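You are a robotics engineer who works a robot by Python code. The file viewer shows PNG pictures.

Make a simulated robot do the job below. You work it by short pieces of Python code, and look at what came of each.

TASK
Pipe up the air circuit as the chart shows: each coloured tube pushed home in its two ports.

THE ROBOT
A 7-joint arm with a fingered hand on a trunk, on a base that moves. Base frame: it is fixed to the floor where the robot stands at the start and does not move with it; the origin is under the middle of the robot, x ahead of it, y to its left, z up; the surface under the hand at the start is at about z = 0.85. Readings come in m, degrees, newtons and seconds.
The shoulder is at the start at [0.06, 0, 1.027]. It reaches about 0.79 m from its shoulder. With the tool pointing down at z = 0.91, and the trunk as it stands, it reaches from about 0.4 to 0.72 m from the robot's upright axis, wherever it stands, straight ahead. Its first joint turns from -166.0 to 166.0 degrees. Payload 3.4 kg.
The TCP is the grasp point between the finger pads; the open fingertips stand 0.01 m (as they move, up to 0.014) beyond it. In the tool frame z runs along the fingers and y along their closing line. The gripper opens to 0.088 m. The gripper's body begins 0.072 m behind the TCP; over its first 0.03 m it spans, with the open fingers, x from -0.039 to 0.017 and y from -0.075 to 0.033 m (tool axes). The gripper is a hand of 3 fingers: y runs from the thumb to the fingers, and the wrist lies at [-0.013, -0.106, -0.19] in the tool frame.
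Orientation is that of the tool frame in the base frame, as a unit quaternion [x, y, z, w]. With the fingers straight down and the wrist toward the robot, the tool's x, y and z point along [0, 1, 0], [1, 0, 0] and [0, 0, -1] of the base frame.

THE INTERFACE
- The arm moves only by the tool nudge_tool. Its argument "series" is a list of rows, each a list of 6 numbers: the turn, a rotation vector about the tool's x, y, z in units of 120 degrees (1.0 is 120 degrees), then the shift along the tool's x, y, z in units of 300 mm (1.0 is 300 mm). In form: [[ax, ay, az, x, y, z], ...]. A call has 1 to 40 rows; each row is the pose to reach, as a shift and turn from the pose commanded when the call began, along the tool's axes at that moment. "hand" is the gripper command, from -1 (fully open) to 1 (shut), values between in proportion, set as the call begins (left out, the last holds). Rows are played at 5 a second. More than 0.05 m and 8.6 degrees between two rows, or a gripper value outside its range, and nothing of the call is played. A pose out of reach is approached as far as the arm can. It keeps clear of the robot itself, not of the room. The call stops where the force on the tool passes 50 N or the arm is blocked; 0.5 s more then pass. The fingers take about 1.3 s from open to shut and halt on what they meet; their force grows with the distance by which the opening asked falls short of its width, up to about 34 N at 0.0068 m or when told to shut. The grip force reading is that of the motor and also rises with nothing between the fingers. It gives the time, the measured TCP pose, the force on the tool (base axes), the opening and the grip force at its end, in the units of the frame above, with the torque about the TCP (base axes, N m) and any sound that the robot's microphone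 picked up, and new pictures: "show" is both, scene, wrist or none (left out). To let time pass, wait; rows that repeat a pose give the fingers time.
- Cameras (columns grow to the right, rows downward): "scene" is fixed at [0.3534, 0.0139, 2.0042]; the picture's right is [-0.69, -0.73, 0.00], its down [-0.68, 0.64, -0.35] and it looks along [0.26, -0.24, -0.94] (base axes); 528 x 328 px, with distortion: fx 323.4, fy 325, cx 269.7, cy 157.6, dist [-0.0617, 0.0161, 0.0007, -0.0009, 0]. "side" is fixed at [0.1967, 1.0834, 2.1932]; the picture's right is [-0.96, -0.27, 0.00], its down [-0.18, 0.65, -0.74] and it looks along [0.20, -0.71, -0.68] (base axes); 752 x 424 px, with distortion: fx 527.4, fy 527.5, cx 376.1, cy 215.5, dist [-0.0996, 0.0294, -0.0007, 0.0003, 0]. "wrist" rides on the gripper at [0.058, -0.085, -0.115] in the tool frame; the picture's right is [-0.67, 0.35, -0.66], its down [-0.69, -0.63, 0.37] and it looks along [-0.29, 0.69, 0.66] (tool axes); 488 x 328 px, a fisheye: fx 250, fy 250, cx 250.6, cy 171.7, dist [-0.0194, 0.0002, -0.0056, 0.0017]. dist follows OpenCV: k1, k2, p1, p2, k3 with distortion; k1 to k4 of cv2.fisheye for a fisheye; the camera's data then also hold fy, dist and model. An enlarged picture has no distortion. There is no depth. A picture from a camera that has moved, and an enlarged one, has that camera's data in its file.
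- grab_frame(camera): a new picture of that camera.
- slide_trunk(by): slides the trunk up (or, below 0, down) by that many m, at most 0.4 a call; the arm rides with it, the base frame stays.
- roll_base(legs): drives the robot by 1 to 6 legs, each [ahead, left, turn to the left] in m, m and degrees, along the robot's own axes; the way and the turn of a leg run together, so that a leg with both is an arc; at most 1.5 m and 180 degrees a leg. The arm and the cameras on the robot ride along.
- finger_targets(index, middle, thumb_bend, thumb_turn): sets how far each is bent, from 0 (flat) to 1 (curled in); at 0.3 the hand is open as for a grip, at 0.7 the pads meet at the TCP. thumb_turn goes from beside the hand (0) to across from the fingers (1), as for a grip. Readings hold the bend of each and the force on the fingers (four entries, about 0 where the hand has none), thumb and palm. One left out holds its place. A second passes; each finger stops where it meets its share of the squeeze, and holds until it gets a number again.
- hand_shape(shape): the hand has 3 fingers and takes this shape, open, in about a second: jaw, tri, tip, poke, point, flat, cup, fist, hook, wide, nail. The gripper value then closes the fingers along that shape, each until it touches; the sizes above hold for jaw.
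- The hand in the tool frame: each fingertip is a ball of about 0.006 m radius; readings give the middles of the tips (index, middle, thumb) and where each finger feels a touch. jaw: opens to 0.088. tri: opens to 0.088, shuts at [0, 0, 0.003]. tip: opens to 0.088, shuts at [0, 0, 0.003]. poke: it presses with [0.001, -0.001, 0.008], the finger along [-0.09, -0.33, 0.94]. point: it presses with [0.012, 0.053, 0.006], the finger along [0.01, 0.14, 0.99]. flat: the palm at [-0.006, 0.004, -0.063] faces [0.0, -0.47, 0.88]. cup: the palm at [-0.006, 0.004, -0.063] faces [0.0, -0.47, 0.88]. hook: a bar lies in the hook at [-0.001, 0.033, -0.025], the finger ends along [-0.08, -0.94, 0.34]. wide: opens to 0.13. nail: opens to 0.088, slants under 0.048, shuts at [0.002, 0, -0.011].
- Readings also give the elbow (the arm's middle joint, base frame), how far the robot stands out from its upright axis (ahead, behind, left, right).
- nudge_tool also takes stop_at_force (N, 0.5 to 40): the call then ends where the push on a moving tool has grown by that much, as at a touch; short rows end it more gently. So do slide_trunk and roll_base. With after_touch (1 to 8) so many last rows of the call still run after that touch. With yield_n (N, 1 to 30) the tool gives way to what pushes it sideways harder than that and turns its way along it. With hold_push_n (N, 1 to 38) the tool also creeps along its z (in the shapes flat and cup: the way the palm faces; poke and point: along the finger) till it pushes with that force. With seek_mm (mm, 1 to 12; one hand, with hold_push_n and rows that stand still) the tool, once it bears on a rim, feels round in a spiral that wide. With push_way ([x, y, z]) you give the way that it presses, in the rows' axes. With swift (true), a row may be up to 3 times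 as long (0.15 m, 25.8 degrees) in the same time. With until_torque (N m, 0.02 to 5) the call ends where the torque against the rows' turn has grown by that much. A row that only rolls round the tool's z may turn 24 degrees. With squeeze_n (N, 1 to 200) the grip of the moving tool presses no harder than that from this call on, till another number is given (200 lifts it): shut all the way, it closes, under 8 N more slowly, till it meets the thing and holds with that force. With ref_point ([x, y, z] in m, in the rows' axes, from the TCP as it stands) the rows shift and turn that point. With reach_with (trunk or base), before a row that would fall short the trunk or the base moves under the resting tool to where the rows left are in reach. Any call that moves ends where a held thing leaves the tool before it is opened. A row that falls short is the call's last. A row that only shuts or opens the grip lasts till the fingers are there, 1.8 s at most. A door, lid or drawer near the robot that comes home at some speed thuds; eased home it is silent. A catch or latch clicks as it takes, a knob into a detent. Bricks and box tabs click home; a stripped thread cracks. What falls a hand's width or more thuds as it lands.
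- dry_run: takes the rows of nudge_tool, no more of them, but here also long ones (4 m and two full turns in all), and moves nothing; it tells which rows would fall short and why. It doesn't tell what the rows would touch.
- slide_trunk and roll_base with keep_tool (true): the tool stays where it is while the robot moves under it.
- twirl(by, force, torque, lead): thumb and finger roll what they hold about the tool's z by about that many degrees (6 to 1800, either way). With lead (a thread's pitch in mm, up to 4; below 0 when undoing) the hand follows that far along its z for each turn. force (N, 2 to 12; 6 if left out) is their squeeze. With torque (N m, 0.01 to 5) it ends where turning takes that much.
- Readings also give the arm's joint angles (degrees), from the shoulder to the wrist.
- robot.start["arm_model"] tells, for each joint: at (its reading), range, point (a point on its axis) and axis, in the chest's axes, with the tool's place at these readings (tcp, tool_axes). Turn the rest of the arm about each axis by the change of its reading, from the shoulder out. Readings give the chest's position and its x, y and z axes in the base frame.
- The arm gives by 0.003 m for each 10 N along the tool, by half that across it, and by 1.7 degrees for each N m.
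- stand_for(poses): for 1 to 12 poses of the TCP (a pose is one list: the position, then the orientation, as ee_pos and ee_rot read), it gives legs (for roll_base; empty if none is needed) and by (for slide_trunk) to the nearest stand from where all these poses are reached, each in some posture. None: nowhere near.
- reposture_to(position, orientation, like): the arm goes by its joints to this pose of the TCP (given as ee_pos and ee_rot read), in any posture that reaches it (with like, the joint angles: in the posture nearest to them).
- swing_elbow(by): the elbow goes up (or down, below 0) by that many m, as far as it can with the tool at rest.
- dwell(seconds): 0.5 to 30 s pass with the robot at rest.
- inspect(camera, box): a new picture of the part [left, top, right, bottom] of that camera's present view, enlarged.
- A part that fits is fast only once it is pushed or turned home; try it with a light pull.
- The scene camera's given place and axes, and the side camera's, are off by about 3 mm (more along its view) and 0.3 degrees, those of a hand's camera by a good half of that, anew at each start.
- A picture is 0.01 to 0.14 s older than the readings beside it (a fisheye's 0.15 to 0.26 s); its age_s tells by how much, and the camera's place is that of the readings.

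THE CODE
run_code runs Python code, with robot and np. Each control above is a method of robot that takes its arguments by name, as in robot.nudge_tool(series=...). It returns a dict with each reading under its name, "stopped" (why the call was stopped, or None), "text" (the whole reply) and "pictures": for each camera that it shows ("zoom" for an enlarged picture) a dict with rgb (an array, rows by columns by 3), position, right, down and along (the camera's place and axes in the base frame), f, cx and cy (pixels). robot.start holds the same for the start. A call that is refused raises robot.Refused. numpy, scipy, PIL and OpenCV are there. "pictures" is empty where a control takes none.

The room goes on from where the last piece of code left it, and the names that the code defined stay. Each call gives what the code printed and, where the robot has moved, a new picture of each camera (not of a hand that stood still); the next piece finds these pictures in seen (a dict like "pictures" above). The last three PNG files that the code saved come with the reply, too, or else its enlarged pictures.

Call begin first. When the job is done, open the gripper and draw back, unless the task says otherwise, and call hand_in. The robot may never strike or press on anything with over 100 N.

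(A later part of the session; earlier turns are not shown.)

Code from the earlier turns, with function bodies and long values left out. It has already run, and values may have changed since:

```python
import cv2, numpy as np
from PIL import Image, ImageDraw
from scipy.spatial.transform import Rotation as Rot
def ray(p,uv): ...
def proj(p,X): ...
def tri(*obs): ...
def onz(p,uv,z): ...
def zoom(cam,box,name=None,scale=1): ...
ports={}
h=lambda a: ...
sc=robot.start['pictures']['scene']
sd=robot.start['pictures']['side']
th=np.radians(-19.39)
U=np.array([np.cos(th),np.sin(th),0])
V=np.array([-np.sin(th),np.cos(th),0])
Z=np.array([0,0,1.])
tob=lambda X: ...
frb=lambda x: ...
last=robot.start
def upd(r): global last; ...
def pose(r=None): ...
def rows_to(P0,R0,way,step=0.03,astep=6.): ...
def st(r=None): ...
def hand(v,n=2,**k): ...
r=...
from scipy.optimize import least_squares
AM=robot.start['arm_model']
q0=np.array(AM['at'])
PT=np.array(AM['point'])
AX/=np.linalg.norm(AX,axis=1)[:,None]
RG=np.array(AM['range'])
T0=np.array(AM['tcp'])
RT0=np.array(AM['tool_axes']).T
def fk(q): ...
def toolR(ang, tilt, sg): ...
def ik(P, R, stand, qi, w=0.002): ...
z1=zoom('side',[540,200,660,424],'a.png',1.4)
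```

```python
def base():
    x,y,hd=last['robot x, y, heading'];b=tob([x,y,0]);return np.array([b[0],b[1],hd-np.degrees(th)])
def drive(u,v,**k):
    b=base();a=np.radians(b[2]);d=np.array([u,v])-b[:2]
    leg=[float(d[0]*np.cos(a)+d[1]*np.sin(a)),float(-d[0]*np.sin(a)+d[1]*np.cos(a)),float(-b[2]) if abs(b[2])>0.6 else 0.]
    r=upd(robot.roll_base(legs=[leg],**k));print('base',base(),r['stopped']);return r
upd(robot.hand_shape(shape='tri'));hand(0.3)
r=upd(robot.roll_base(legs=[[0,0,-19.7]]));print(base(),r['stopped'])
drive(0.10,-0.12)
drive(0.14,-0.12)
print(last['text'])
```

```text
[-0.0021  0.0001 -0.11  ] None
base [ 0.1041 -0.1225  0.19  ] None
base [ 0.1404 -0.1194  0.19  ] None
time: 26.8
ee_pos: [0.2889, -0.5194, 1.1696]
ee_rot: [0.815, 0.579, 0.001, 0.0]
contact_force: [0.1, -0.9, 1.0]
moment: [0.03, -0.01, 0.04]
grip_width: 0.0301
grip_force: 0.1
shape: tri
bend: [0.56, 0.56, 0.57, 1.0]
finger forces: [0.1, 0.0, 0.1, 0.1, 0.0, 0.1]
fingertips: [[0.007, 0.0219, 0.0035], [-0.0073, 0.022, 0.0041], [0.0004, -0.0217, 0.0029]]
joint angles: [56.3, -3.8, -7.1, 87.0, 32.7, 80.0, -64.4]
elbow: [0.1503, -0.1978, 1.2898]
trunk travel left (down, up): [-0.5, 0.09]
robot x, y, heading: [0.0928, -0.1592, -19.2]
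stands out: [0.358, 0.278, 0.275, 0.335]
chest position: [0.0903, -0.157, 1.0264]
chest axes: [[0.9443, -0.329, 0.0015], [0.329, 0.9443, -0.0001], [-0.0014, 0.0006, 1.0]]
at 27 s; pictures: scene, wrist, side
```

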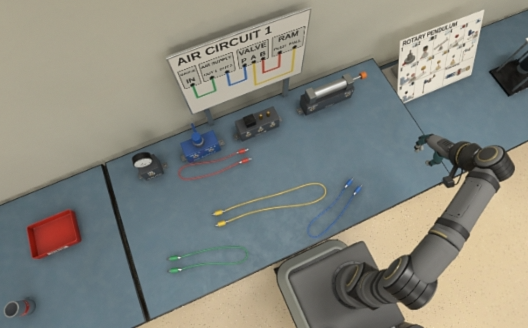

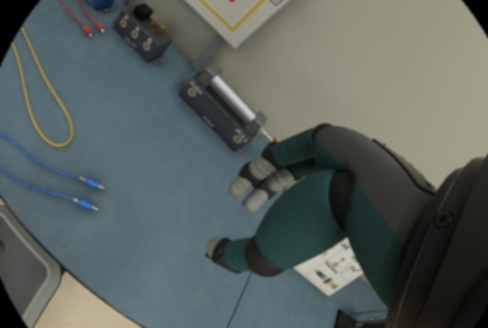

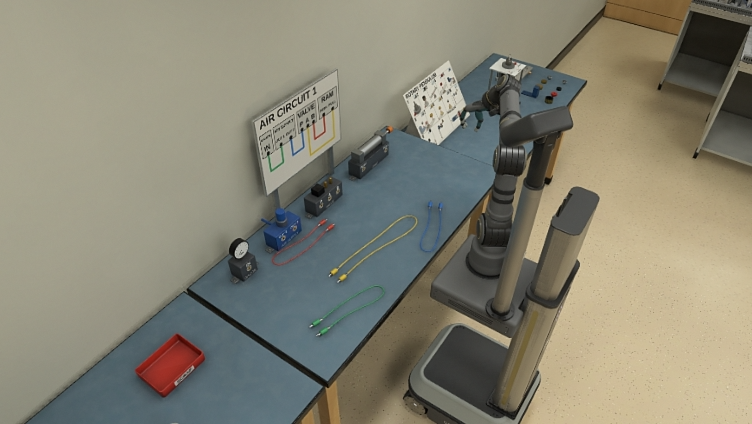

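```python
def goto(P,R=None,step=0.03,astep=6.,fix=0,check=True,**k):
    P0,R0=pose()
    if R is None: R=R0
    n=max(np.linalg.norm(P-P0)/step,np.degrees(Rot.from_matrix(R0.T@R).magnitude())/astep)
    if n>39:
        Rm=R0@Rot.from_rotvec(Rot.from_matrix(R0.T@R).as_rotvec()/2).as_matrix()
        r=goto((P+P0)/2,Rm,step,astep,0,check,**k)
        if r['stopped']: return r
        return goto(P,R,step,astep,fix,check,**k)
    rows=rows_to(P0,R0,[(P,R)],step,astep)
    r=upd(robot.nudge_tool(series=rows,**k))
    for i in range(fix):
        P0,R0=pose()
        if r['stopped'] or (np.linalg.norm(P-P0)<0.0005 and Rot.from_matrix(R0.T@R).magnitude()<0.004): break
        r=upd(robot.nudge_tool(series=rows_to(P0,R0,[(P,R)])))
    P0,R0=pose();e=np.linalg.norm(P-P0);ea=np.degrees(Rot.from_matrix(R0.T@R).magnitude())
    if check and (r['stopped'] or e>0.004 or ea>2): print('!! goto: stopped',r['stopped'],'err',round(e,4),round(ea,1),r['joint angles'])
    return r
def dry(way):
    P0,R0=pose()
    rows=rows_to(P0,R0,way,0.08,15)
    return robot.dry_run(series=rows)['text']
upd(robot.slide_trunk(by=0.04))
RI=toolR(0,15,-1)
print(dry([(frb([0.66,-0.1,1.02]),RI),(frb([0.74,-0.08,0.93]),RI),(frb([0.815,-0.1,0.9]),RI)]))
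goto(frb([0.66,-0.1,1.02]),RI);st();print(last['joint angles'])
```

```text
would fall short: row 11 (row 11: the arm is stretched; short by 0.013 m and 0.0 degrees; no clear posture reaches the last pose from here; it does with the base 0.1 m ahead and 0.0 to the left; it does with the tool turned by [-10.0, -28.0, 0.0] degrees about the base axes; with reach_with the robot looks for a place from which the rows are in reach)
fingertips at the last pose, as now bent (base frame): [[0.737, -0.344, 0.896], [0.75, -0.347, 0.898], [0.729, -0.386, 0.897]]
t 31.6 uvz [ 0.6612 -0.0987  1.021 ] F(uvz) [ 0.4 -0.4 -1. ] w 0.0301 gf 0.1 stop None
[25.7, 24.1, 18.0, 88.9, 35.2, 65.4, -118.7]
at 32 s; pictures: scene, wrist, side
```

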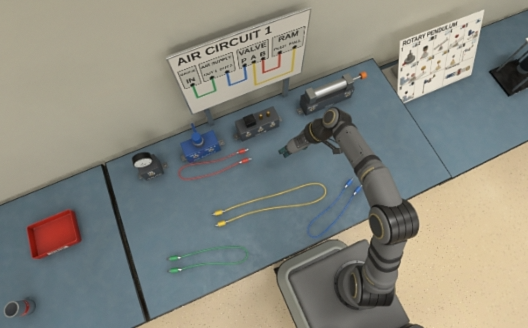

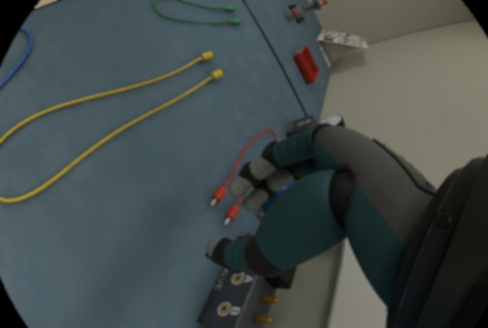

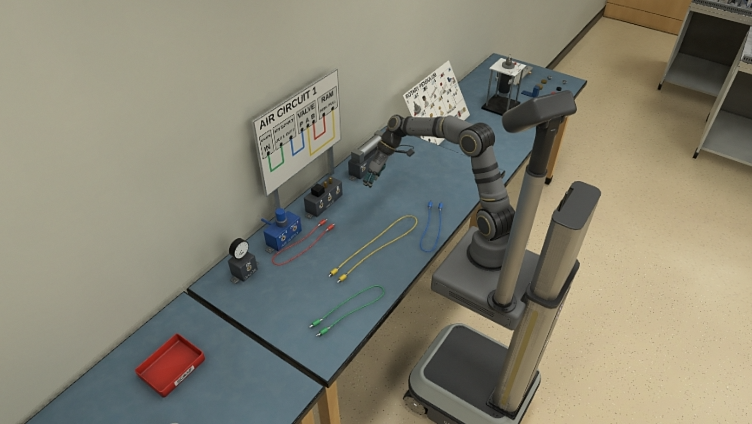

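```python
z1=zoom('side',[400,190,560,420],'a.png',2)
z2=zoom('scene',[260,200,420,328],'b.png',2)
w=zoom('wrist',[180,240,300,328],'w.png',2)
print(last['chest position'])
```

```text
[0.0927, -0.1583, 1.0664]
at 32 s; pictures: a.png, b.png, w.png
```

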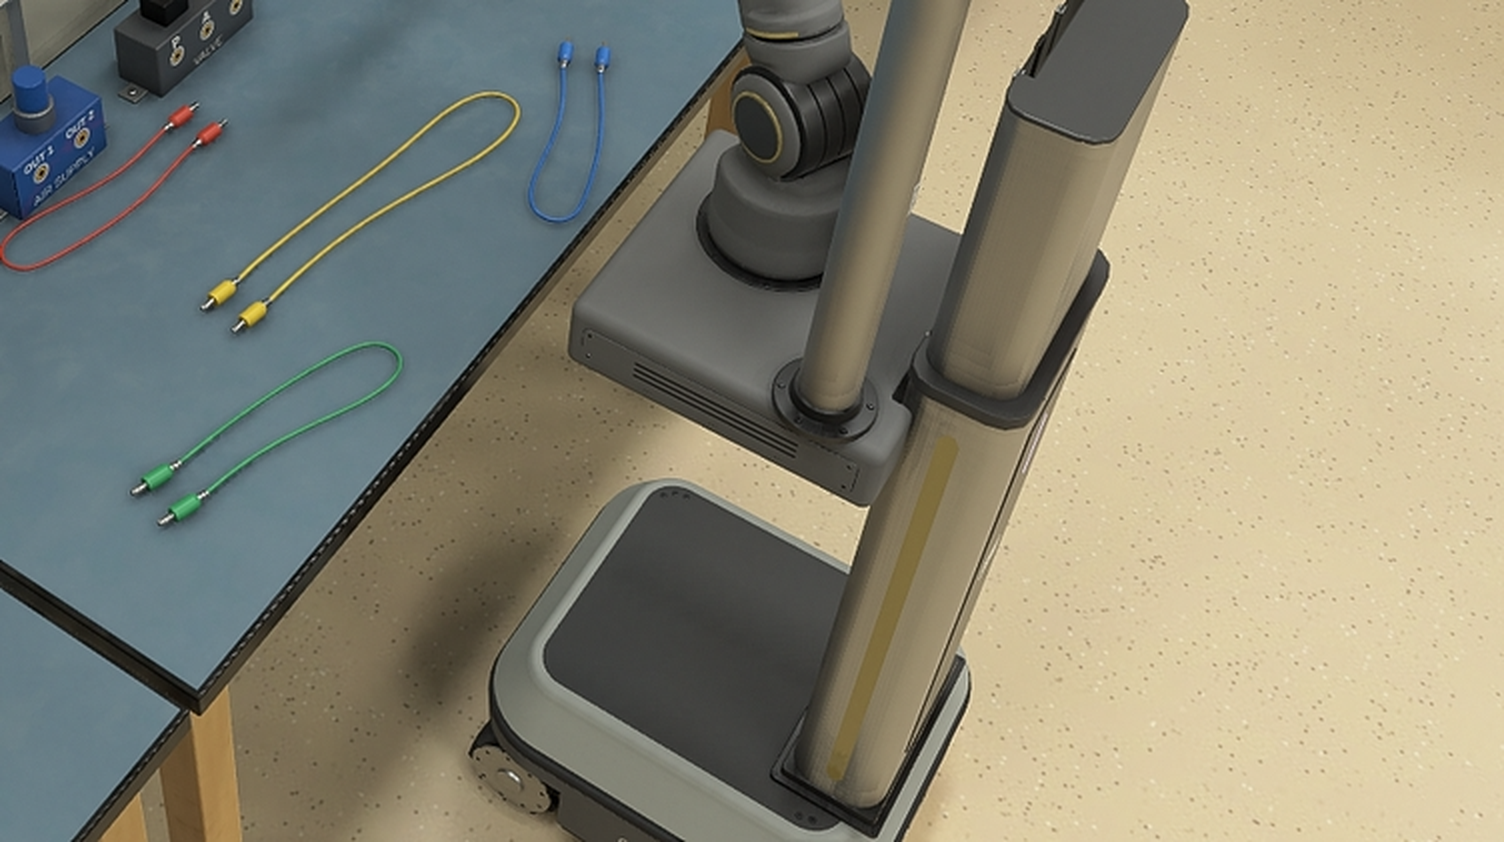

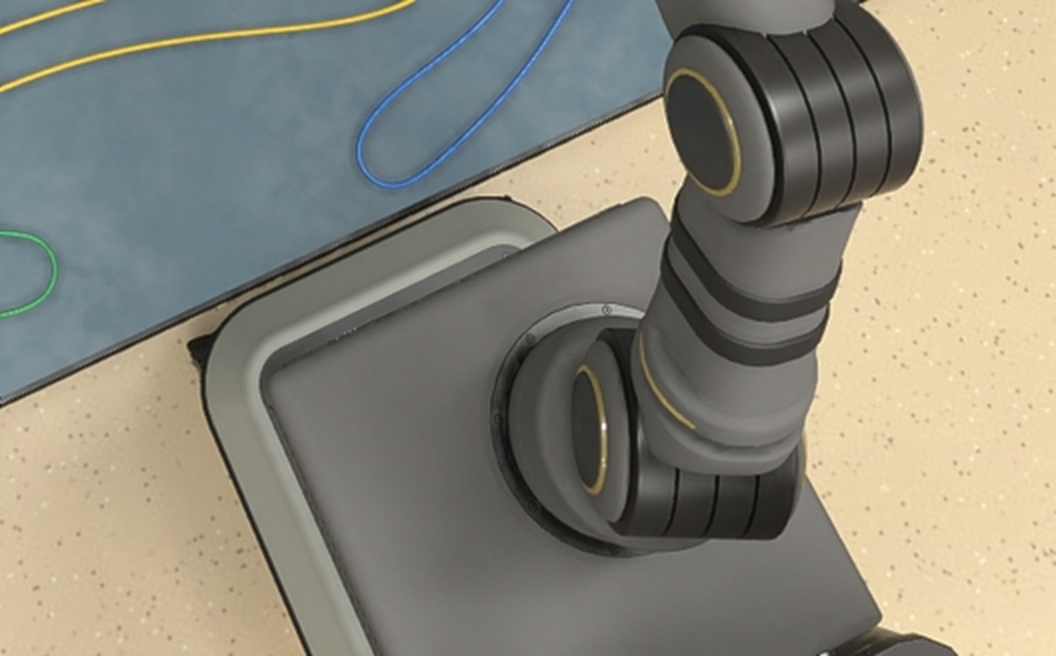

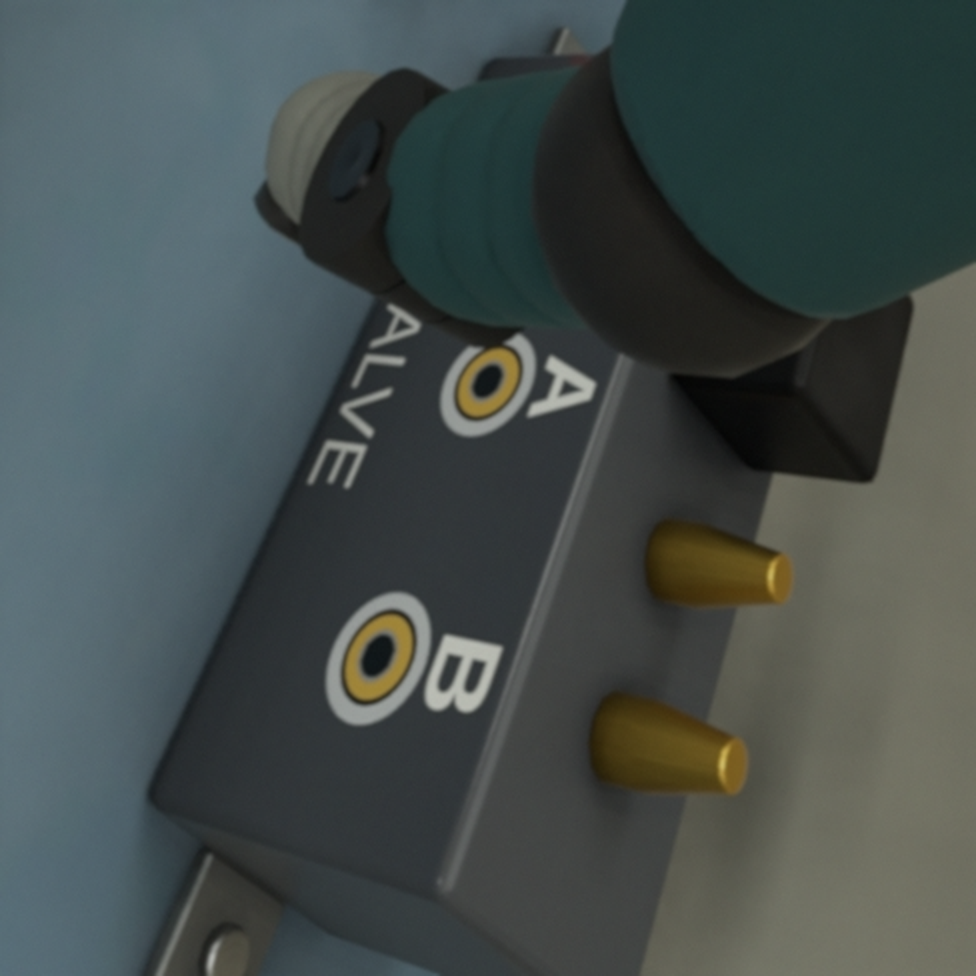

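```python
print('plate front',tob(onz(z2,h((275,382)),0.905)),tob(onz(z2,h((640,198)),0.905)),'edge',tob(onz(z2,h((400,220)),0.86)))
def cam_now(cam):
    return robot.grab_frame(camera=cam)['pictures'][cam]
SZ={'wrist':(488,328),'scene':(528,328),'side':(752,424)}
def look(cam,X,half,name=None,scale=1):
    if cam=='wrist':
        P,R=pose();p=dict(robot.start['pictures']['wrist']);Ps,Rs=pose(robot.start)
        D=R@Rs.T;p['position']=P+D@(p['position']-Ps)
        for k in('right','down','along'):p[k]=D@p[k]
    else: p=robot.start['pictures'][cam]
    c=proj(p,X);W,H=SZ[cam]
    box=[max(0,c[0]-half),max(0,c[1]-half),min(W,c[0]+half),min(H,c[1]+half)]
    if box[2]-box[0]<10 or box[3]-box[1]<10: return None
    z=zoom(cam,np.round(box),name,scale);z['pose']=pose();z['cam']=cam
    return z
def ortho(p,C,e1,e2,hw,hh,res):
    xs=np.arange(-hw,hw+res/2,res);ys=np.arange(-hh,hh+res/2,res)
    G=C+xs[None,:,None]*e1+ys[:,None,None]*e2
    uv=proj(p,G.reshape(-1,3)).reshape(len(ys),len(xs),2).astype(np.float32)
    return cv2.remap(p['rgb'],uv[...,0],uv[...,1],cv2.INTER_CUBIC)
shots=[]
for uvz,ang,tilt in [([0.66,-0.04,1.02],0,15),([0.72,0.0,0.96],0,20),([0.70,-0.15,0.95],0,20),([0.66,-0.2,1.0],-25,25)]:
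    goto(frb(uvz),toolR(ang,tilt,-1));upd(robot.dwell(seconds=0.5))
    for n in ports:
        z=look('wrist',ports[n],35)
        if z is not None: shots.append((n,z))
ims=[ortho(z,ports[n],-V,-Z,0.018,0.018,0.0002) for n,z in shots]
def sheet(ims,labs,name,cols=6):
    H=max(i.shape[0] for i in ims);W=max(i.shape[1] for i in ims);rows=-(-len(ims)//cols)
    S=Image.new('RGB',(W*min(cols,len(ims)),H*rows));d=ImageDraw.Draw(S)
    for i,(im,l) in enumerate(zip(ims,labs)):
        S.paste(Image.fromarray(im),(i%cols*W,i//cols*H));d.text((i%cols*W+2,i//cols*H+2),str(l),fill=(255,255,0))
    S.save(name)
sheet(ims,[f'{i} {n}' for i,(n,z) in enumerate(shots)],'a.png')
```

```text
plate front [0.3077 0.0647 0.905 ] [ 0.3134 -0.2068  0.905 ] edge [ 0.3669 -0.0617  0.86  ]
!! goto: stopped None err 0.0054 0.1 [20.4, 22.8, 20.3, 92.0, 35.4, 59.2, -113.8]
!! goto: stopped None err 0.0041 0.5 [13.4, 36.2, 21.0, 83.2, 33.3, 47.5, -114.7]
at 40 s; pictures: scene, wrist, side, a.png
```

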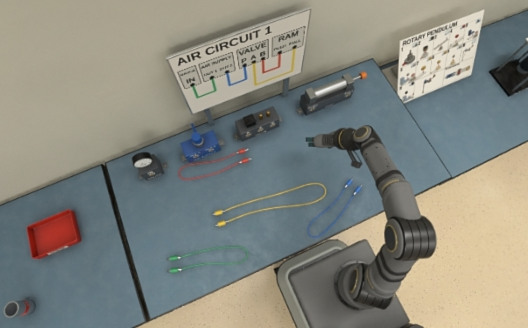

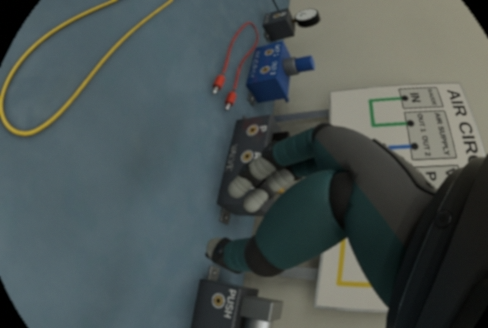

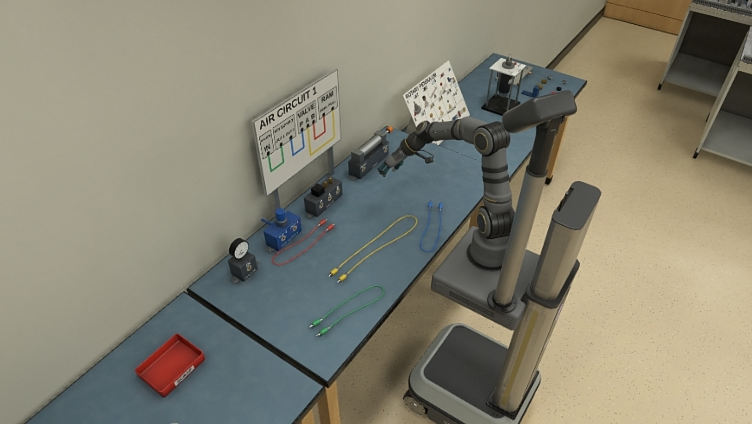

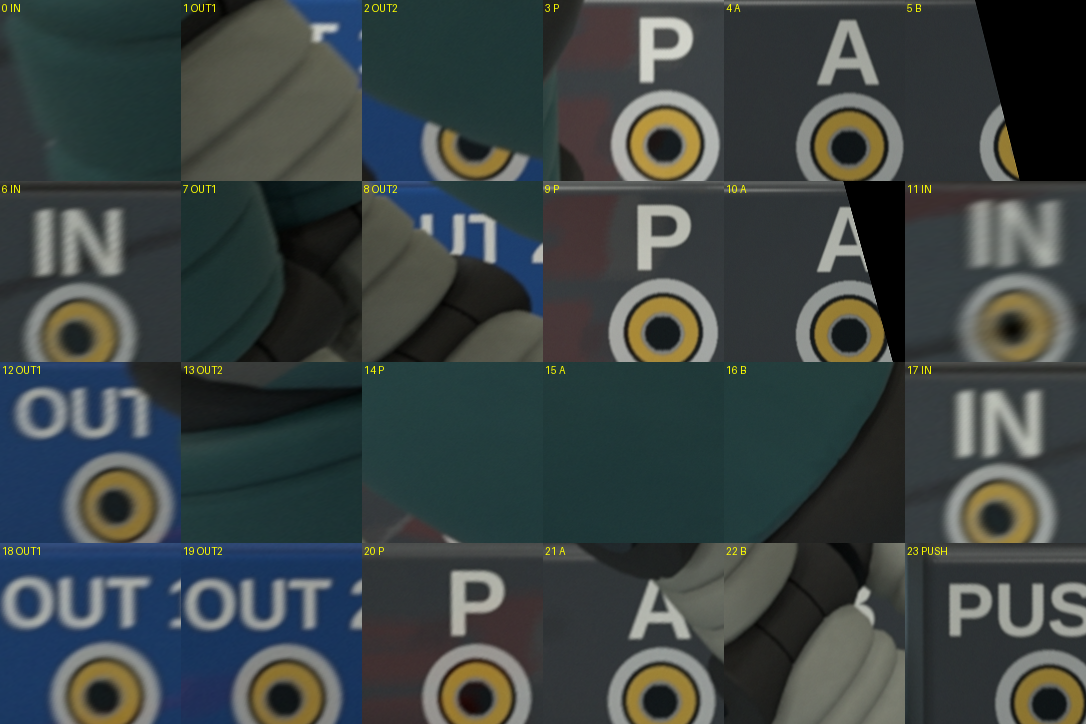

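```python
def templ(res=0.0002,R=0.0125):
    xs=np.arange(-R,R+res/2,res);r=np.hypot(*np.meshgrid(xs,xs))*1000
    T=np.zeros(r.shape+(3,),np.float32);T[:]=(55,60,68)
    T[r<10.8]=(165,168,165);T[r<7.8]=(30,30,30);T[r<7.2]=(170,138,55);T[r<4.0]=(115,115,110);T[r<3.3]=(20,28,30)
    return cv2.GaussianBlur(T,(0,0),1.5)
TP=templ(0.0002,0.0124)
def findport(z,C,hw=0.026):
    res=0.0002;im=ortho(z,C,-V,-Z,hw,hw,res).astype(np.float32)
    m=cv2.matchTemplate(im,TP,cv2.TM_CCOEFF_NORMED)
    _,s,_,(x,y)=cv2.minMaxLoc(m)
    if not(0<x<m.shape[1]-1 and 0<y<m.shape[0]-1): return 0,None,None
    dx=(m[y,x-1]-m[y,x+1])/2/(m[y,x-1]-2*m[y,x]+m[y,x+1]);dy=(m[y-1,x]-m[y+1,x])/2/(m[y-1,x]-2*m[y,x]+m[y+1,x])
    o=(TP.shape[0]-1)/2
    X=C+((x+dx+o)*res-hw)*-V+((y+dy+o)*res-hw)*-Z
    return s,X,proj(z,X)
for n in ports: ports[n]=ports[n]+frb([0,-0.005,-0.011])
OBS=[]
def addobs(n,z,thr=0.75):
    s,X,uv=findport(z,ports[n])
    if s>thr:
        OBS.append((n,z,uv));return f'{n}:{s:.2f} {(tob(X)[1:]*1000).round(1)}'
for n,z in shots: 
    a=addobs(n,z)
    if a: print(a)
def scan(names=None):
    upd(robot.dwell(seconds=0.7));out=[]
    for n in names or ports:
        if np.linalg.norm(ports[n]-pose()[0])>0.42: continue
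        z=look('wrist',ports[n],30)
        if z is not None:
            a=addobs(n,z)
            if a: out.append(a)
    print(tob(pose()[0]),out)
drive(0.16,-0.2)
for uvz,ang,tilt in [([0.66,-0.25,1.0],-50,20),([0.68,-0.33,0.98],-70,10),([0.66,-0.38,0.98],-30,20),([0.66,-0.15,1.0],-95,10),([0.70,-0.05,0.98],-70,10)]:
    goto(frb(uvz),toolR(ang,tilt,-1),check=False);print(tob(pose()[0]),end=' ');scan()
```

```text
P:0.98 [ -6.4 888.8]
A:0.97 [-56.9 889.1]
IN:0.95 [380.2 886.3]
P:0.97 [ -6.  887.3]
IN:0.91 [374.  888.2]
OUT1:0.93 [203.4 888.6]
IN:0.95 [377.2 886.4]
OUT1:0.94 [206.1 886.7]
OUT2:0.94 [146.  886.7]
P:0.98 [ -4.9 886.7]
A:0.97 [-55.5 886.8]
PUSH:0.98 [-277.6  888. ]
base [ 0.1602 -0.2034  0.09  ] None
[ 0.6586 -0.2509  1.0014] [ 0.6589 -0.2509  1.0015] ['P:0.97 [ -0.7 886.7]', 'A:0.98 [-51.7 886.9]', 'B:0.98 [-102.5  886.8]', 'PUSH:0.98 [-275.2  888.1]', 'PULL:0.97 [-436.6  888.9]']
[ 0.6814 -0.3297  0.9786] [ 0.6814 -0.3296  0.9785] ['A:0.96 [-48.1 885.8]', 'B:0.97 [-98.8 885.7]', 'PUSH:0.98 [-272.1  887.4]']
[ 0.6595 -0.3804  0.982 ] [ 0.6593 -0.3801  0.9819] ['A:0.97 [-52.9 886.6]', 'B:0.98 [-103.   886.4]', 'PULL:0.97 [-436.6  888.5]']
[ 0.6583 -0.1503  0.9962] [ 0.6585 -0.1502  0.9962] ['P:0.98 [ -0.5 887.7]', 'A:0.97 [-51.  888.1]', 'B:0.97 [-101.6  888. ]']
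[ 0.7018 -0.0482  0.9822] [ 0.7018 -0.0481  0.9821] ['OUT1:0.93 [212.5 886. ]', 'OUT2:0.93 [150.9 886.2]', 'P:0.96 [ -2.2 886. ]', 'B:0.76 [-104.3  886.1]', 'PUSH:0.98 [-275.8  887.7]']
at 55 s; pictures: scene, wrist, side, 112_zoom.png, 113_zoom.png, 114_zoom.png
```

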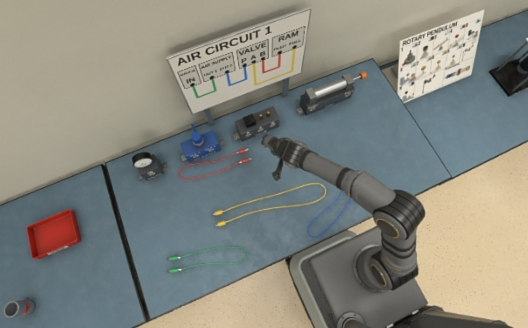

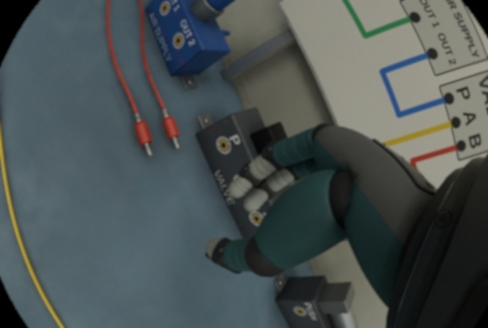

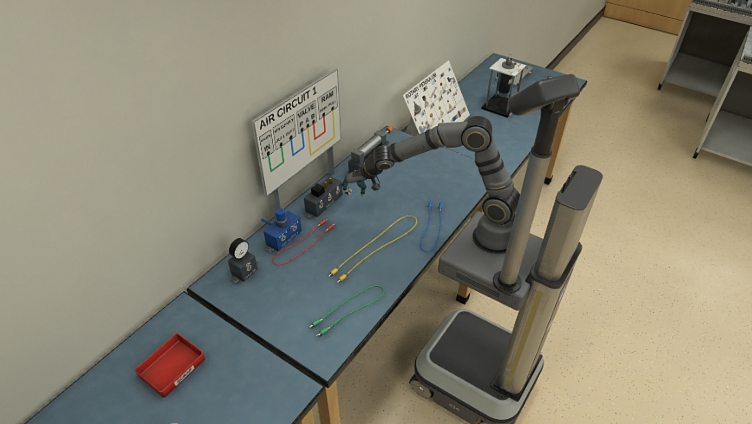

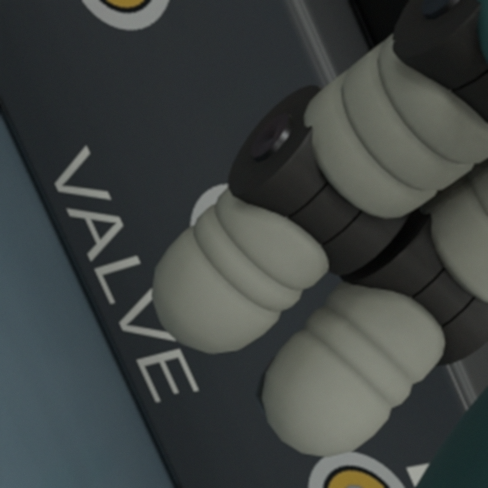

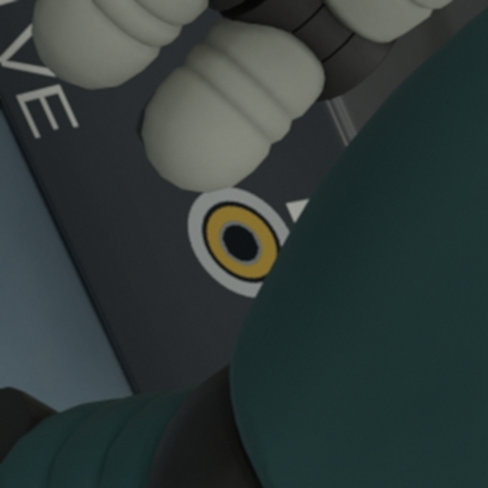

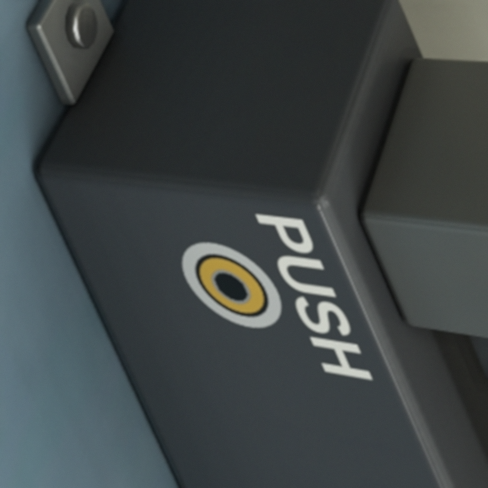

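```python
names=list(ports)
FOBS=[]
old={n:ports[n]-frb([0,-0.005,-0.011]) for n in names}
for cam in('scene','side'):
    for n in names:
        z=look(cam,old[n],14)
        s,X,uv=findport(z,old[n],0.02)
        print(cam,n,round(s,2),end='; ')
        if s>0.6: FOBS.append((n,z,uv))
CAL={c:np.zeros(6) for c in SZ}
def corr(z,c=None):
    c=CAL[z['cam']] if c is None else c
    M=np.stack([z['right'],z['down'],z['along']],1);M2=M@Rot.from_rotvec(c[3:]).as_matrix()
    p=dict(z);p['position']=z['position']+M@c[:3];p['right'],p['down'],p['along']=M2.T
    return p
EXTRA=[]
def bundle():
    def res(x,ret=False):
        cal=dict(wrist=x[:6],scene=x[6:12],side=x[12:18]);pp=dict(zip(names,x[18:].reshape(-1,3)));o=[];raw=[]
        for n,z,uv in OBS+FOBS:
            p=corr(z,cal[z['cam']]);d=np.linalg.norm(pp[n]-p['position'])
            e=(proj(p,pp[n])-uv)/z['f']*d;raw.append(e)
            o+=list(e/(0.0004+0.002*d if z['cam']=='wrist' else 0.0004))
        o+=list(x[:3]/0.002)+list(x[3:6]/0.003)+list(x[6:9]/[.003,.003,.008])+list(x[9:12]/0.006)+list(x[12:15]/[.003,.003,.008])+list(x[15:18]/0.006)
        zs=np.array([pp[n][2] for n in names]);o+=list((zs-zs.mean())/0.0003)
        return np.array(raw) if ret else np.array(o)
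    x0=np.r_[CAL['wrist'],CAL['scene'],CAL['side'],np.ravel([ports[n] for n in names])]
    s=least_squares(res,x0,loss='soft_l1',x_scale=0.001);x=s.x
    CAL.update(wrist=x[:6],scene=x[6:12],side=x[12:18])
    for n,p in zip(names,x[18:].reshape(-1,3)): ports[n]=p;print(n,tob(p))
    print(CAL);raw=res(x,True)*1000
    print([(n,z['cam'][:2],list(e.round(1))) for (n,z,uv),e in zip(OBS+FOBS,raw.tolist() and raw)].__repr__().replace('np.float64',''))
print();bundle()
Image.fromarray(z['rgb']).resize((100,56)).save('a.png')
```

```text
scene IN 0; scene OUT1 0.92; scene OUT2 0.92; scene P 0; scene A 0; scene B 0; scene PUSH 0.94; scene PULL 0.94; side IN 0.92; side OUT1 0.9; side OUT2 0.89; side P 0.93; side A 0.92; side B 0.92; side PUSH 0; side PULL 0; 
IN [0.826  0.3767 0.8937]
OUT1 [0.8264 0.2067 0.8938]
OUT2 [0.8266 0.1466 0.8937]
P [ 0.8271 -0.0037  0.8937]
A [ 0.8273 -0.0537  0.8937]
B [ 0.8273 -0.1038  0.8937]
PUSH [ 0.8277 -0.274   0.8937]
PULL [ 0.8282 -0.4343  0.8937]
{'wrist': array([ 0.0049, -0.0001,  0.0013,  0.0031,  0.0027,  0.0011]), 'scene': array([ 0.0002, -0.0001, -0.0027,  0.001 ,  0.001 ,  0.0004]), 'side': array([ 0.0002,  0.0006, -0.0044, -0.0016,  0.0028, -0.002 ])}
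[('P', 'wr', [(-0.8), (-0.1)]), ('A', 'wr', [(-0.8), (-0.1)]), ('IN', 'wr', [(0.2), (1.5)]), ('P', 'wr', [(0.5), (0.7)]), ('IN', 'wr', [(-0.8), (-0.9)]), ('OUT1', 'wr', [(-0.5), (-1.1)]), ('IN', 'wr', [(0.0), (-0.7)]), ('OUT1', 'wr', [(0.2), (-0.9)]), ('OUT2', 'wr', [(0.4), (-0.7)]), ('P', 'wr', [(0.4), (-0.6)]), ('A', 'wr', [(0.6), (-0.6)]), ('PUSH', 'wr', [(0.6), (-0.5)]), ('P', 'wr', [(-0.4), (1.2)]), ('A', 'wr', [(-0.3), (0.9)]), ('B', 'wr', [(-0.3), (0.5)]), ('PUSH', 'wr', [(-0.5), (0.0)]), ('PULL', 'wr', [(-0.4), (-0.0)]), ('A', 'wr', [(1.1), (0.1)]), ('B', 'wr', [(0.8), (0.0)]), ('PUSH', 'wr', [(0.3), (0.3)]), ('A', 'wr', [(0.2), (-0.6)]), ('B', 'wr', [(0.3), (-0.6)]), ('PULL', 'wr', [(0.4), (0.0)]), ('P', 'wr', [(-1.1), (-0.4)]), ('A', 'wr', [(-1.0), (-0.1)]), ('B', 'wr', [(-1.0), (0.1)]), ('OUT1', 'wr', [(0.8), (0.7)]), ('OUT2', 'wr', [(0.4), (0.2)]), ('P', 'wr', [(0.2), (-0.1)]), ('B', 'wr', [(0.1), (-0.2)]), ('PUSH', 'wr', [(0.1), (0.3)]), ('OUT1', 'sc', [(-0.0), (0.0)]), ('OUT2', 'sc', [(0.0), (-0.0)]), ('PUSH', 'sc', [(0.0), (-0.0)]), ('PULL', 'sc', [(0.0), (-0.0)]), ('IN', 'si', [(-0.0), (-0.0)]), ('OUT1', 'si', [(-0.0), (0.1)]), ('OUT2', 'si', [(-0.0), (0.1)]), ('P', 'si', [(0.0), (-0.1)]), ('A', 'si', [(-0.0), (-0.0)]), ('B', 'si', [(0.0), (-0.0)])]
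at 55 s; pictures: a.png
```

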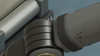

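```python
def mark(z,pts,name,scale=2,rad=None,lines=None):
    im=Image.fromarray(z['rgb']).resize((int(z['rgb'].shape[1]*scale),int(z['rgb'].shape[0]*scale)),Image.BICUBIC);d=ImageDraw.Draw(im)
    for X in pts:
        u,v=(proj(z,X)+.5)*scale-.5
        d.line([u-5,v,u+5,v],fill=(255,0,255));d.line([u,v-5,u,v+5],fill=(255,0,255))
        if rad:
            r=rad*z['f']/np.linalg.norm(X-z['position'])*scale;d.ellipse([u-r,v-r,u+r,v+r],outline=(255,0,255))
    for L in lines or []:
        d.line([tuple(a) for a in (proj(z,L)+.5)*scale-.5],fill=(0,255,255))
    if name: im.save(name)
    return np.array(im)
def tips(n=6):
    return np.mean([upd(robot.dwell(seconds=0.5))['fingertips'] for i in range(n)],0)
goto(frb([0.72,0.03,0.94]),toolR(-95,15,-1),check=False)
tp=tips();P,R=pose();print(tp)
z=look('wrist',P,45)
a=mark(z,[P+R@t for t in tp],None,1.3,0.006);b=mark(corr(z),[P+R@t for t in tp],None,1.3,0.006)
sheet([a,b],['raw','cal'],'a.png')
zs=corr(look('side',P,18));a=mark(zs,[P+R@t for t in tp],'b.png',1.3,0.006)
zs=corr(look('scene',P,18));a=mark(zs,[P+R@t for t in tp],'c.png',1.3,0.006)
```

```text
[[ 0.007   0.0219  0.0035]
 [-0.0073  0.022   0.0041]
 [ 0.0004 -0.0217  0.0029]]
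at 60 s; pictures: scene, wrist, side, a.png, b.png, c.png
```

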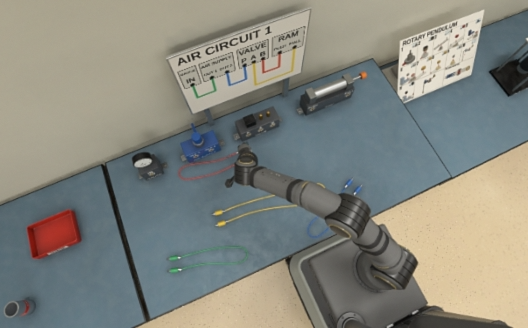

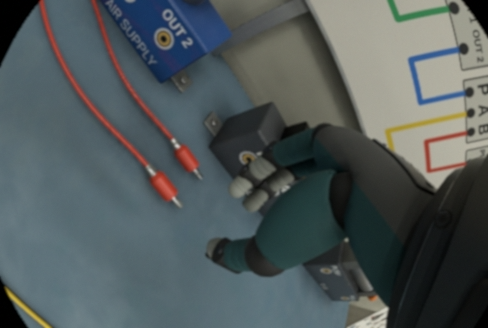

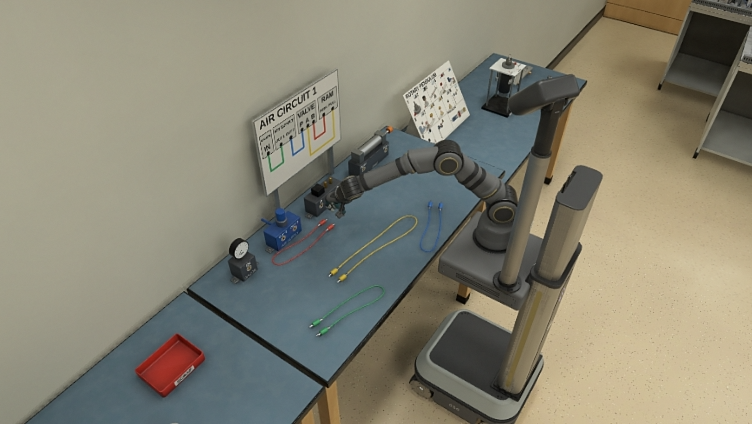

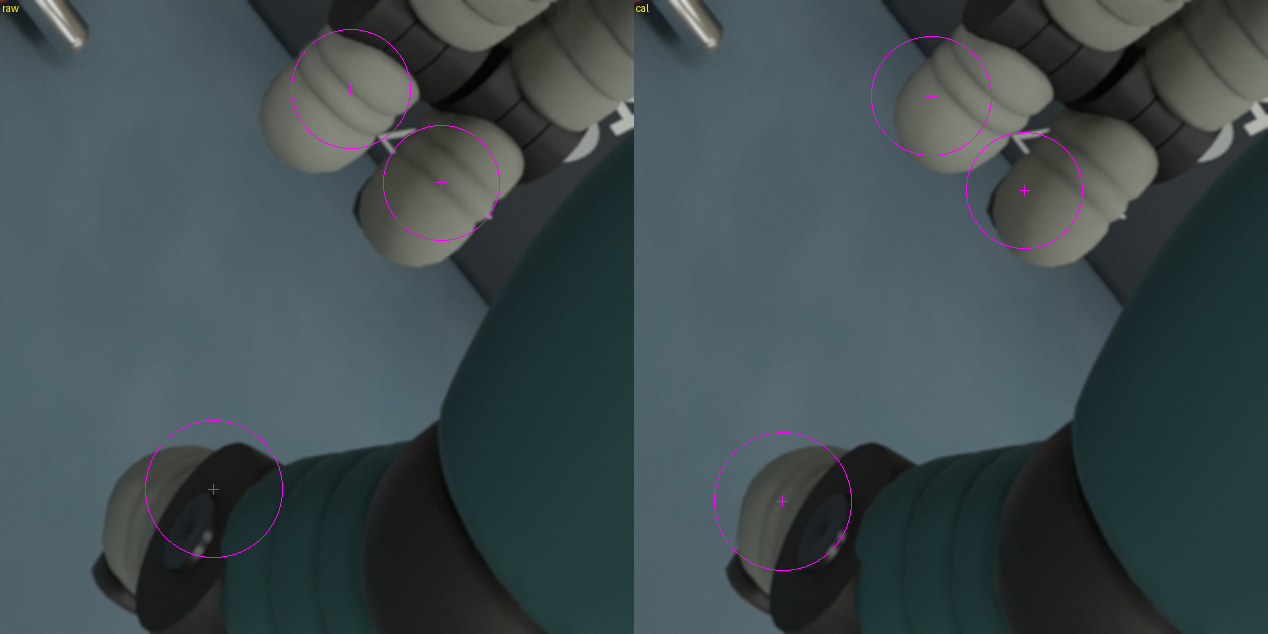

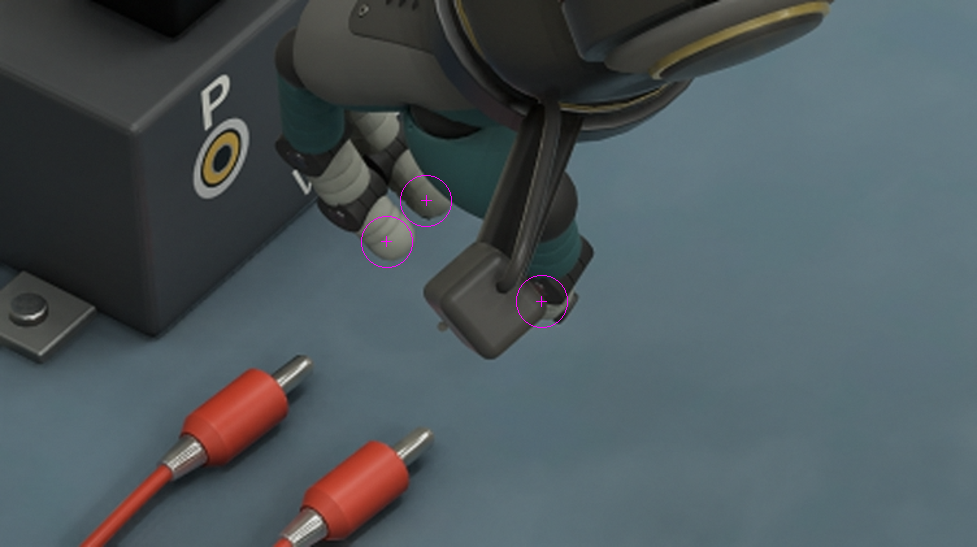

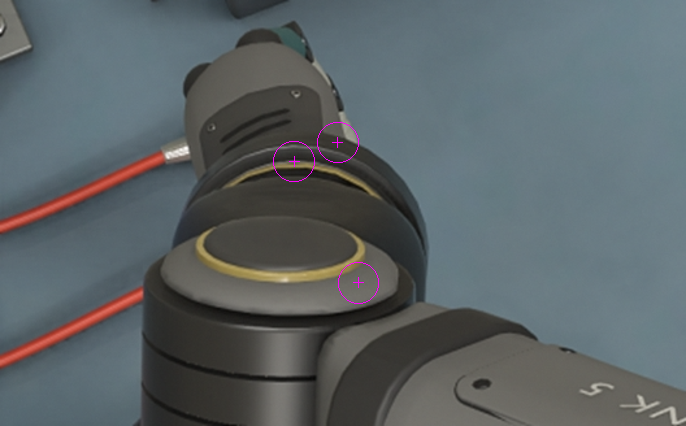

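```python
C=frb([0.748,0.048,0.86])
wa=corr(look('wrist',C,30,'a.png',2))
sa=corr(look('side',C,10,'b.png',1.5))
```

```text
at 60 s; pictures: a.png, b.png
```

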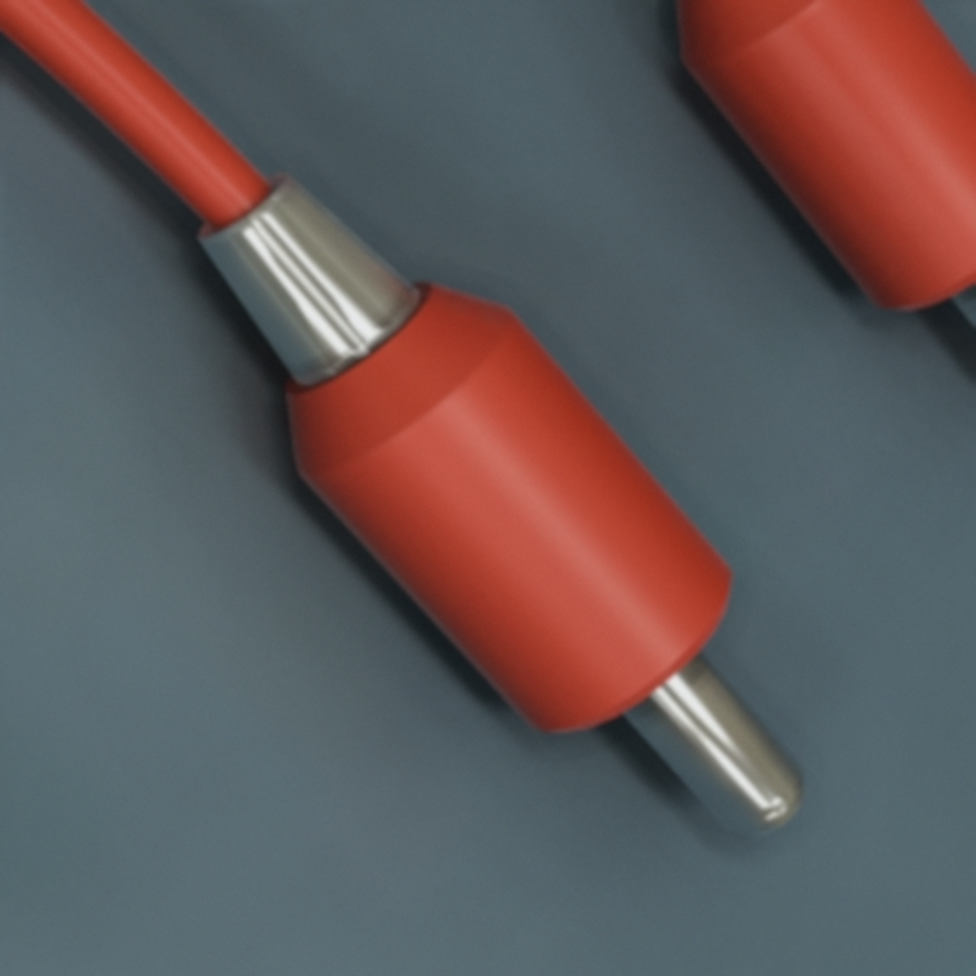

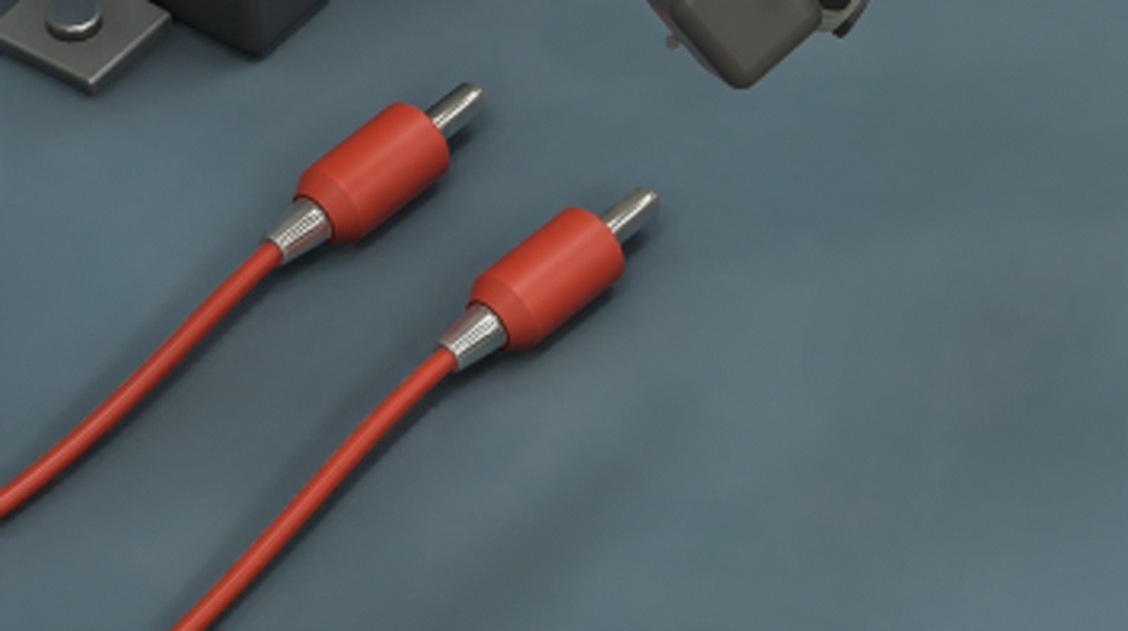

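```python
HUE=dict(red=(3,10),yellow=(25,8),green=(72,14),blue=(107,7))
def cmask(rgb,col):
    hsv=cv2.cvtColor(cv2.GaussianBlur(rgb,(0,0),0.8),cv2.COLOR_RGB2HSV).astype(int);h0,dh=HUE[col]
    d=np.abs((hsv[...,0]-h0+90)%180-90)
    smin=dict(red=85,yellow=110,green=95,blue=135)[col]
    m=((d<=dh)&(hsv[...,1]>smin)&(hsv[...,2]>45)).astype(np.uint8)
    return cv2.morphologyEx(m,cv2.MORPH_CLOSE,np.ones((3,3),np.uint8))
SH=np.array([7.6,21.,26.,5.])
def dirv(a,e): 
    a,e=np.radians([a,e]);return (U*np.cos(a)+V*np.sin(a))*np.cos(e)+Z*np.sin(e)
def angs(d): b=tob(d);return np.degrees([np.arctan2(b[1],b[0]),np.arcsin(b[2]/np.linalg.norm(b))])
def rings(F,d,prof):
    a=np.cross(d,Z);a/=np.linalg.norm(a);b=np.cross(d,a);t=np.linspace(0,2*np.pi,48,endpoint=False)
    c=np.cos(t)[:,None]*a+np.sin(t)[:,None]*b
    return np.concatenate([F+d*s/1000+c*r/1000 for s,r in prof])
def bodyprof(sh): return [(0,sh[0]-1),(-1,sh[0]),(-sh[1],sh[0]),(-sh[2],sh[3])]
PIN=[(0,3),(12.5,3),(14,1.8)];FER=[(-26,4.5),(-35,3.2)]
from scipy.spatial import ConvexHull
def hull(z,F,d,prof):
    q=proj(z,rings(F,d,prof));return q,ConvexHull(q)
def contour(z,col,F,d,margin):
    m=cmask(z['rgb'],col);q,H=hull(z,F,d,bodyprof(SH));k=z['f']/np.linalg.norm(F-z['position'])/1000
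    n,lab,stt,cen=cv2.connectedComponentsWithStats(m);keep=np.zeros_like(m)
    M=np.zeros_like(m);cv2.fillConvexPoly(M,q[H.vertices].astype(np.int32),1)
    ov=[(M[lab==i].sum()) if stt[i,4]>12*k*k else 0 for i in range(1,n)]
    if not ov or max(ov)==0: return np.zeros((0,2))
    for i,o in enumerate(ov):
        if o>0.15*max(ov) and o>0.3*stt[i+1,4] or o==max(ov): keep[lab==i+1]=1
    big=cv2.resize(keep*255,None,fx=3,fy=3,interpolation=cv2.INTER_LINEAR)>127
    cs=cv2.findContours(big.astype(np.uint8),cv2.RETR_EXTERNAL,cv2.CHAIN_APPROX_NONE)[0]
    c=(np.concatenate([a[:,0] for a in cs])+.5)/3-.5
    sd_=(c@H.equations[:,:2].T+H.equations[:,2]).max(1)/k
    c=c[(sd_<margin)&(c[:,0]>1)&(c[:,1]>1)&(c[:,0]<m.shape[1]-2)&(c[:,1]<m.shape[0]-2)]
    return c[::max(1,len(c)//200)]
def fitplug(zs,col,F,d,prior=None,shape=False,name='a.png',margin=8):
    global SH
    x=np.r_[tob(F)*1000,angs(d),SH];x0=x.copy()
    for it,(mg,fs) in enumerate([(margin,2.),(3,0.6),(1.5,0.25)]):
        cs=[contour(z,col,frb(x[:3]/1000),dirv(*x[3:5]),mg) for z in zs]
        def res(x):
            F_=frb(x[:3]/1000);d_=dirv(*x[3:5]);o=[]
            for z,c in zip(zs,cs):
                if len(c)==0: continue
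                q,H=hull(z,F_,d_,bodyprof(x[5:]));k=z['f']/np.linalg.norm(F_-z['position'])/1000
                e=(c@H.equations[:,:2].T+H.equations[:,2]).max(1)/k
                e=np.where(e<0,-fs*np.sqrt(np.log1p((e/fs)**2)),np.sqrt(2*fs*fs*(np.sqrt(1+(e/fs)**2)-1)))
                o.append(e*(1 if z['cam']=='wrist' else 0.6))
            o.append((x[:5]-x0[:5])*0.02);o.append((x[5:]-x0[5:])*(0.05 if shape else 100))
            if prior: o.append(prior(F_,d_))
            return np.concatenate(o)
        x=least_squares(res,x,diff_step=None,x_scale=1.,max_nfev=40).x
    if shape: SH=x[5:]
    F=frb(x[:3]/1000);d=dirv(*x[3:5])
    if name: show(zs,F,d,name,cs)
    return F,d
def show(zs,F,d,name,cs=None,extra=None,half=0.036,size=520):
    ims=[]
    for i,z in enumerate(zs):
        k=z['f']/np.linalg.norm(F-z['position']);c=proj(z,F-d*0.009);s=size/(2*half*k)
        A=np.array([[s,0,size/2-s*c[0]],[0,s,size/2-s*c[1]]]);im=Image.fromarray(cv2.warpAffine(z['rgb'],A,(size,size),flags=cv2.INTER_CUBIC));dr=ImageDraw.Draw(im)
        T=lambda q:[tuple(a) for a in np.atleast_2d(q)*s+A[:,2]]
        for prof in(bodyprof(SH),PIN,FER):
            q,H=hull(z,F,d,prof);dr.line(T(q[np.r_[H.vertices,H.vertices[0]]]),fill=(255,255,255))
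        if cs is not None and len(cs[i]): dr.point(T(cs[i]),fill=(255,0,255))
        for L in extra or []: dr.line(T(proj(z,L)),fill=(0,255,255))
        ims.append(np.array(im))
    sheet(ims,[z['cam'] for z in zs],name,3)
hh=lambda a,s:(np.array(a)+.5)/s-.5
tip,e1=tri((wa,hh((772,812),2)),(sa,hh((651,193),1.5)));bk,e2=tri((wa,hh((243,207),2)),(sa,hh((449,357),1.5)))
print(tob(tip),tob(bk),e1,e2,np.linalg.norm(tip-bk))
d=(tip-bk)/np.linalg.norm(tip-bk)
F,d=fitplug([wa,sa],'red',tip-d*0.014,d,shape=True);print(tob(F),angs(d),SH)
```

```text
[0.7481 0.0167 0.8596] [0.7526 0.066  0.8582] [0.0006 0.0006] [0.0001 0.0001] 0.04957483136841152
[0.7485 0.0305 0.8605] [-95.3197   1.1043] [ 7.4014 22.0459 25.0416  6.049 ]
at 60 s; pictures: a.png
```

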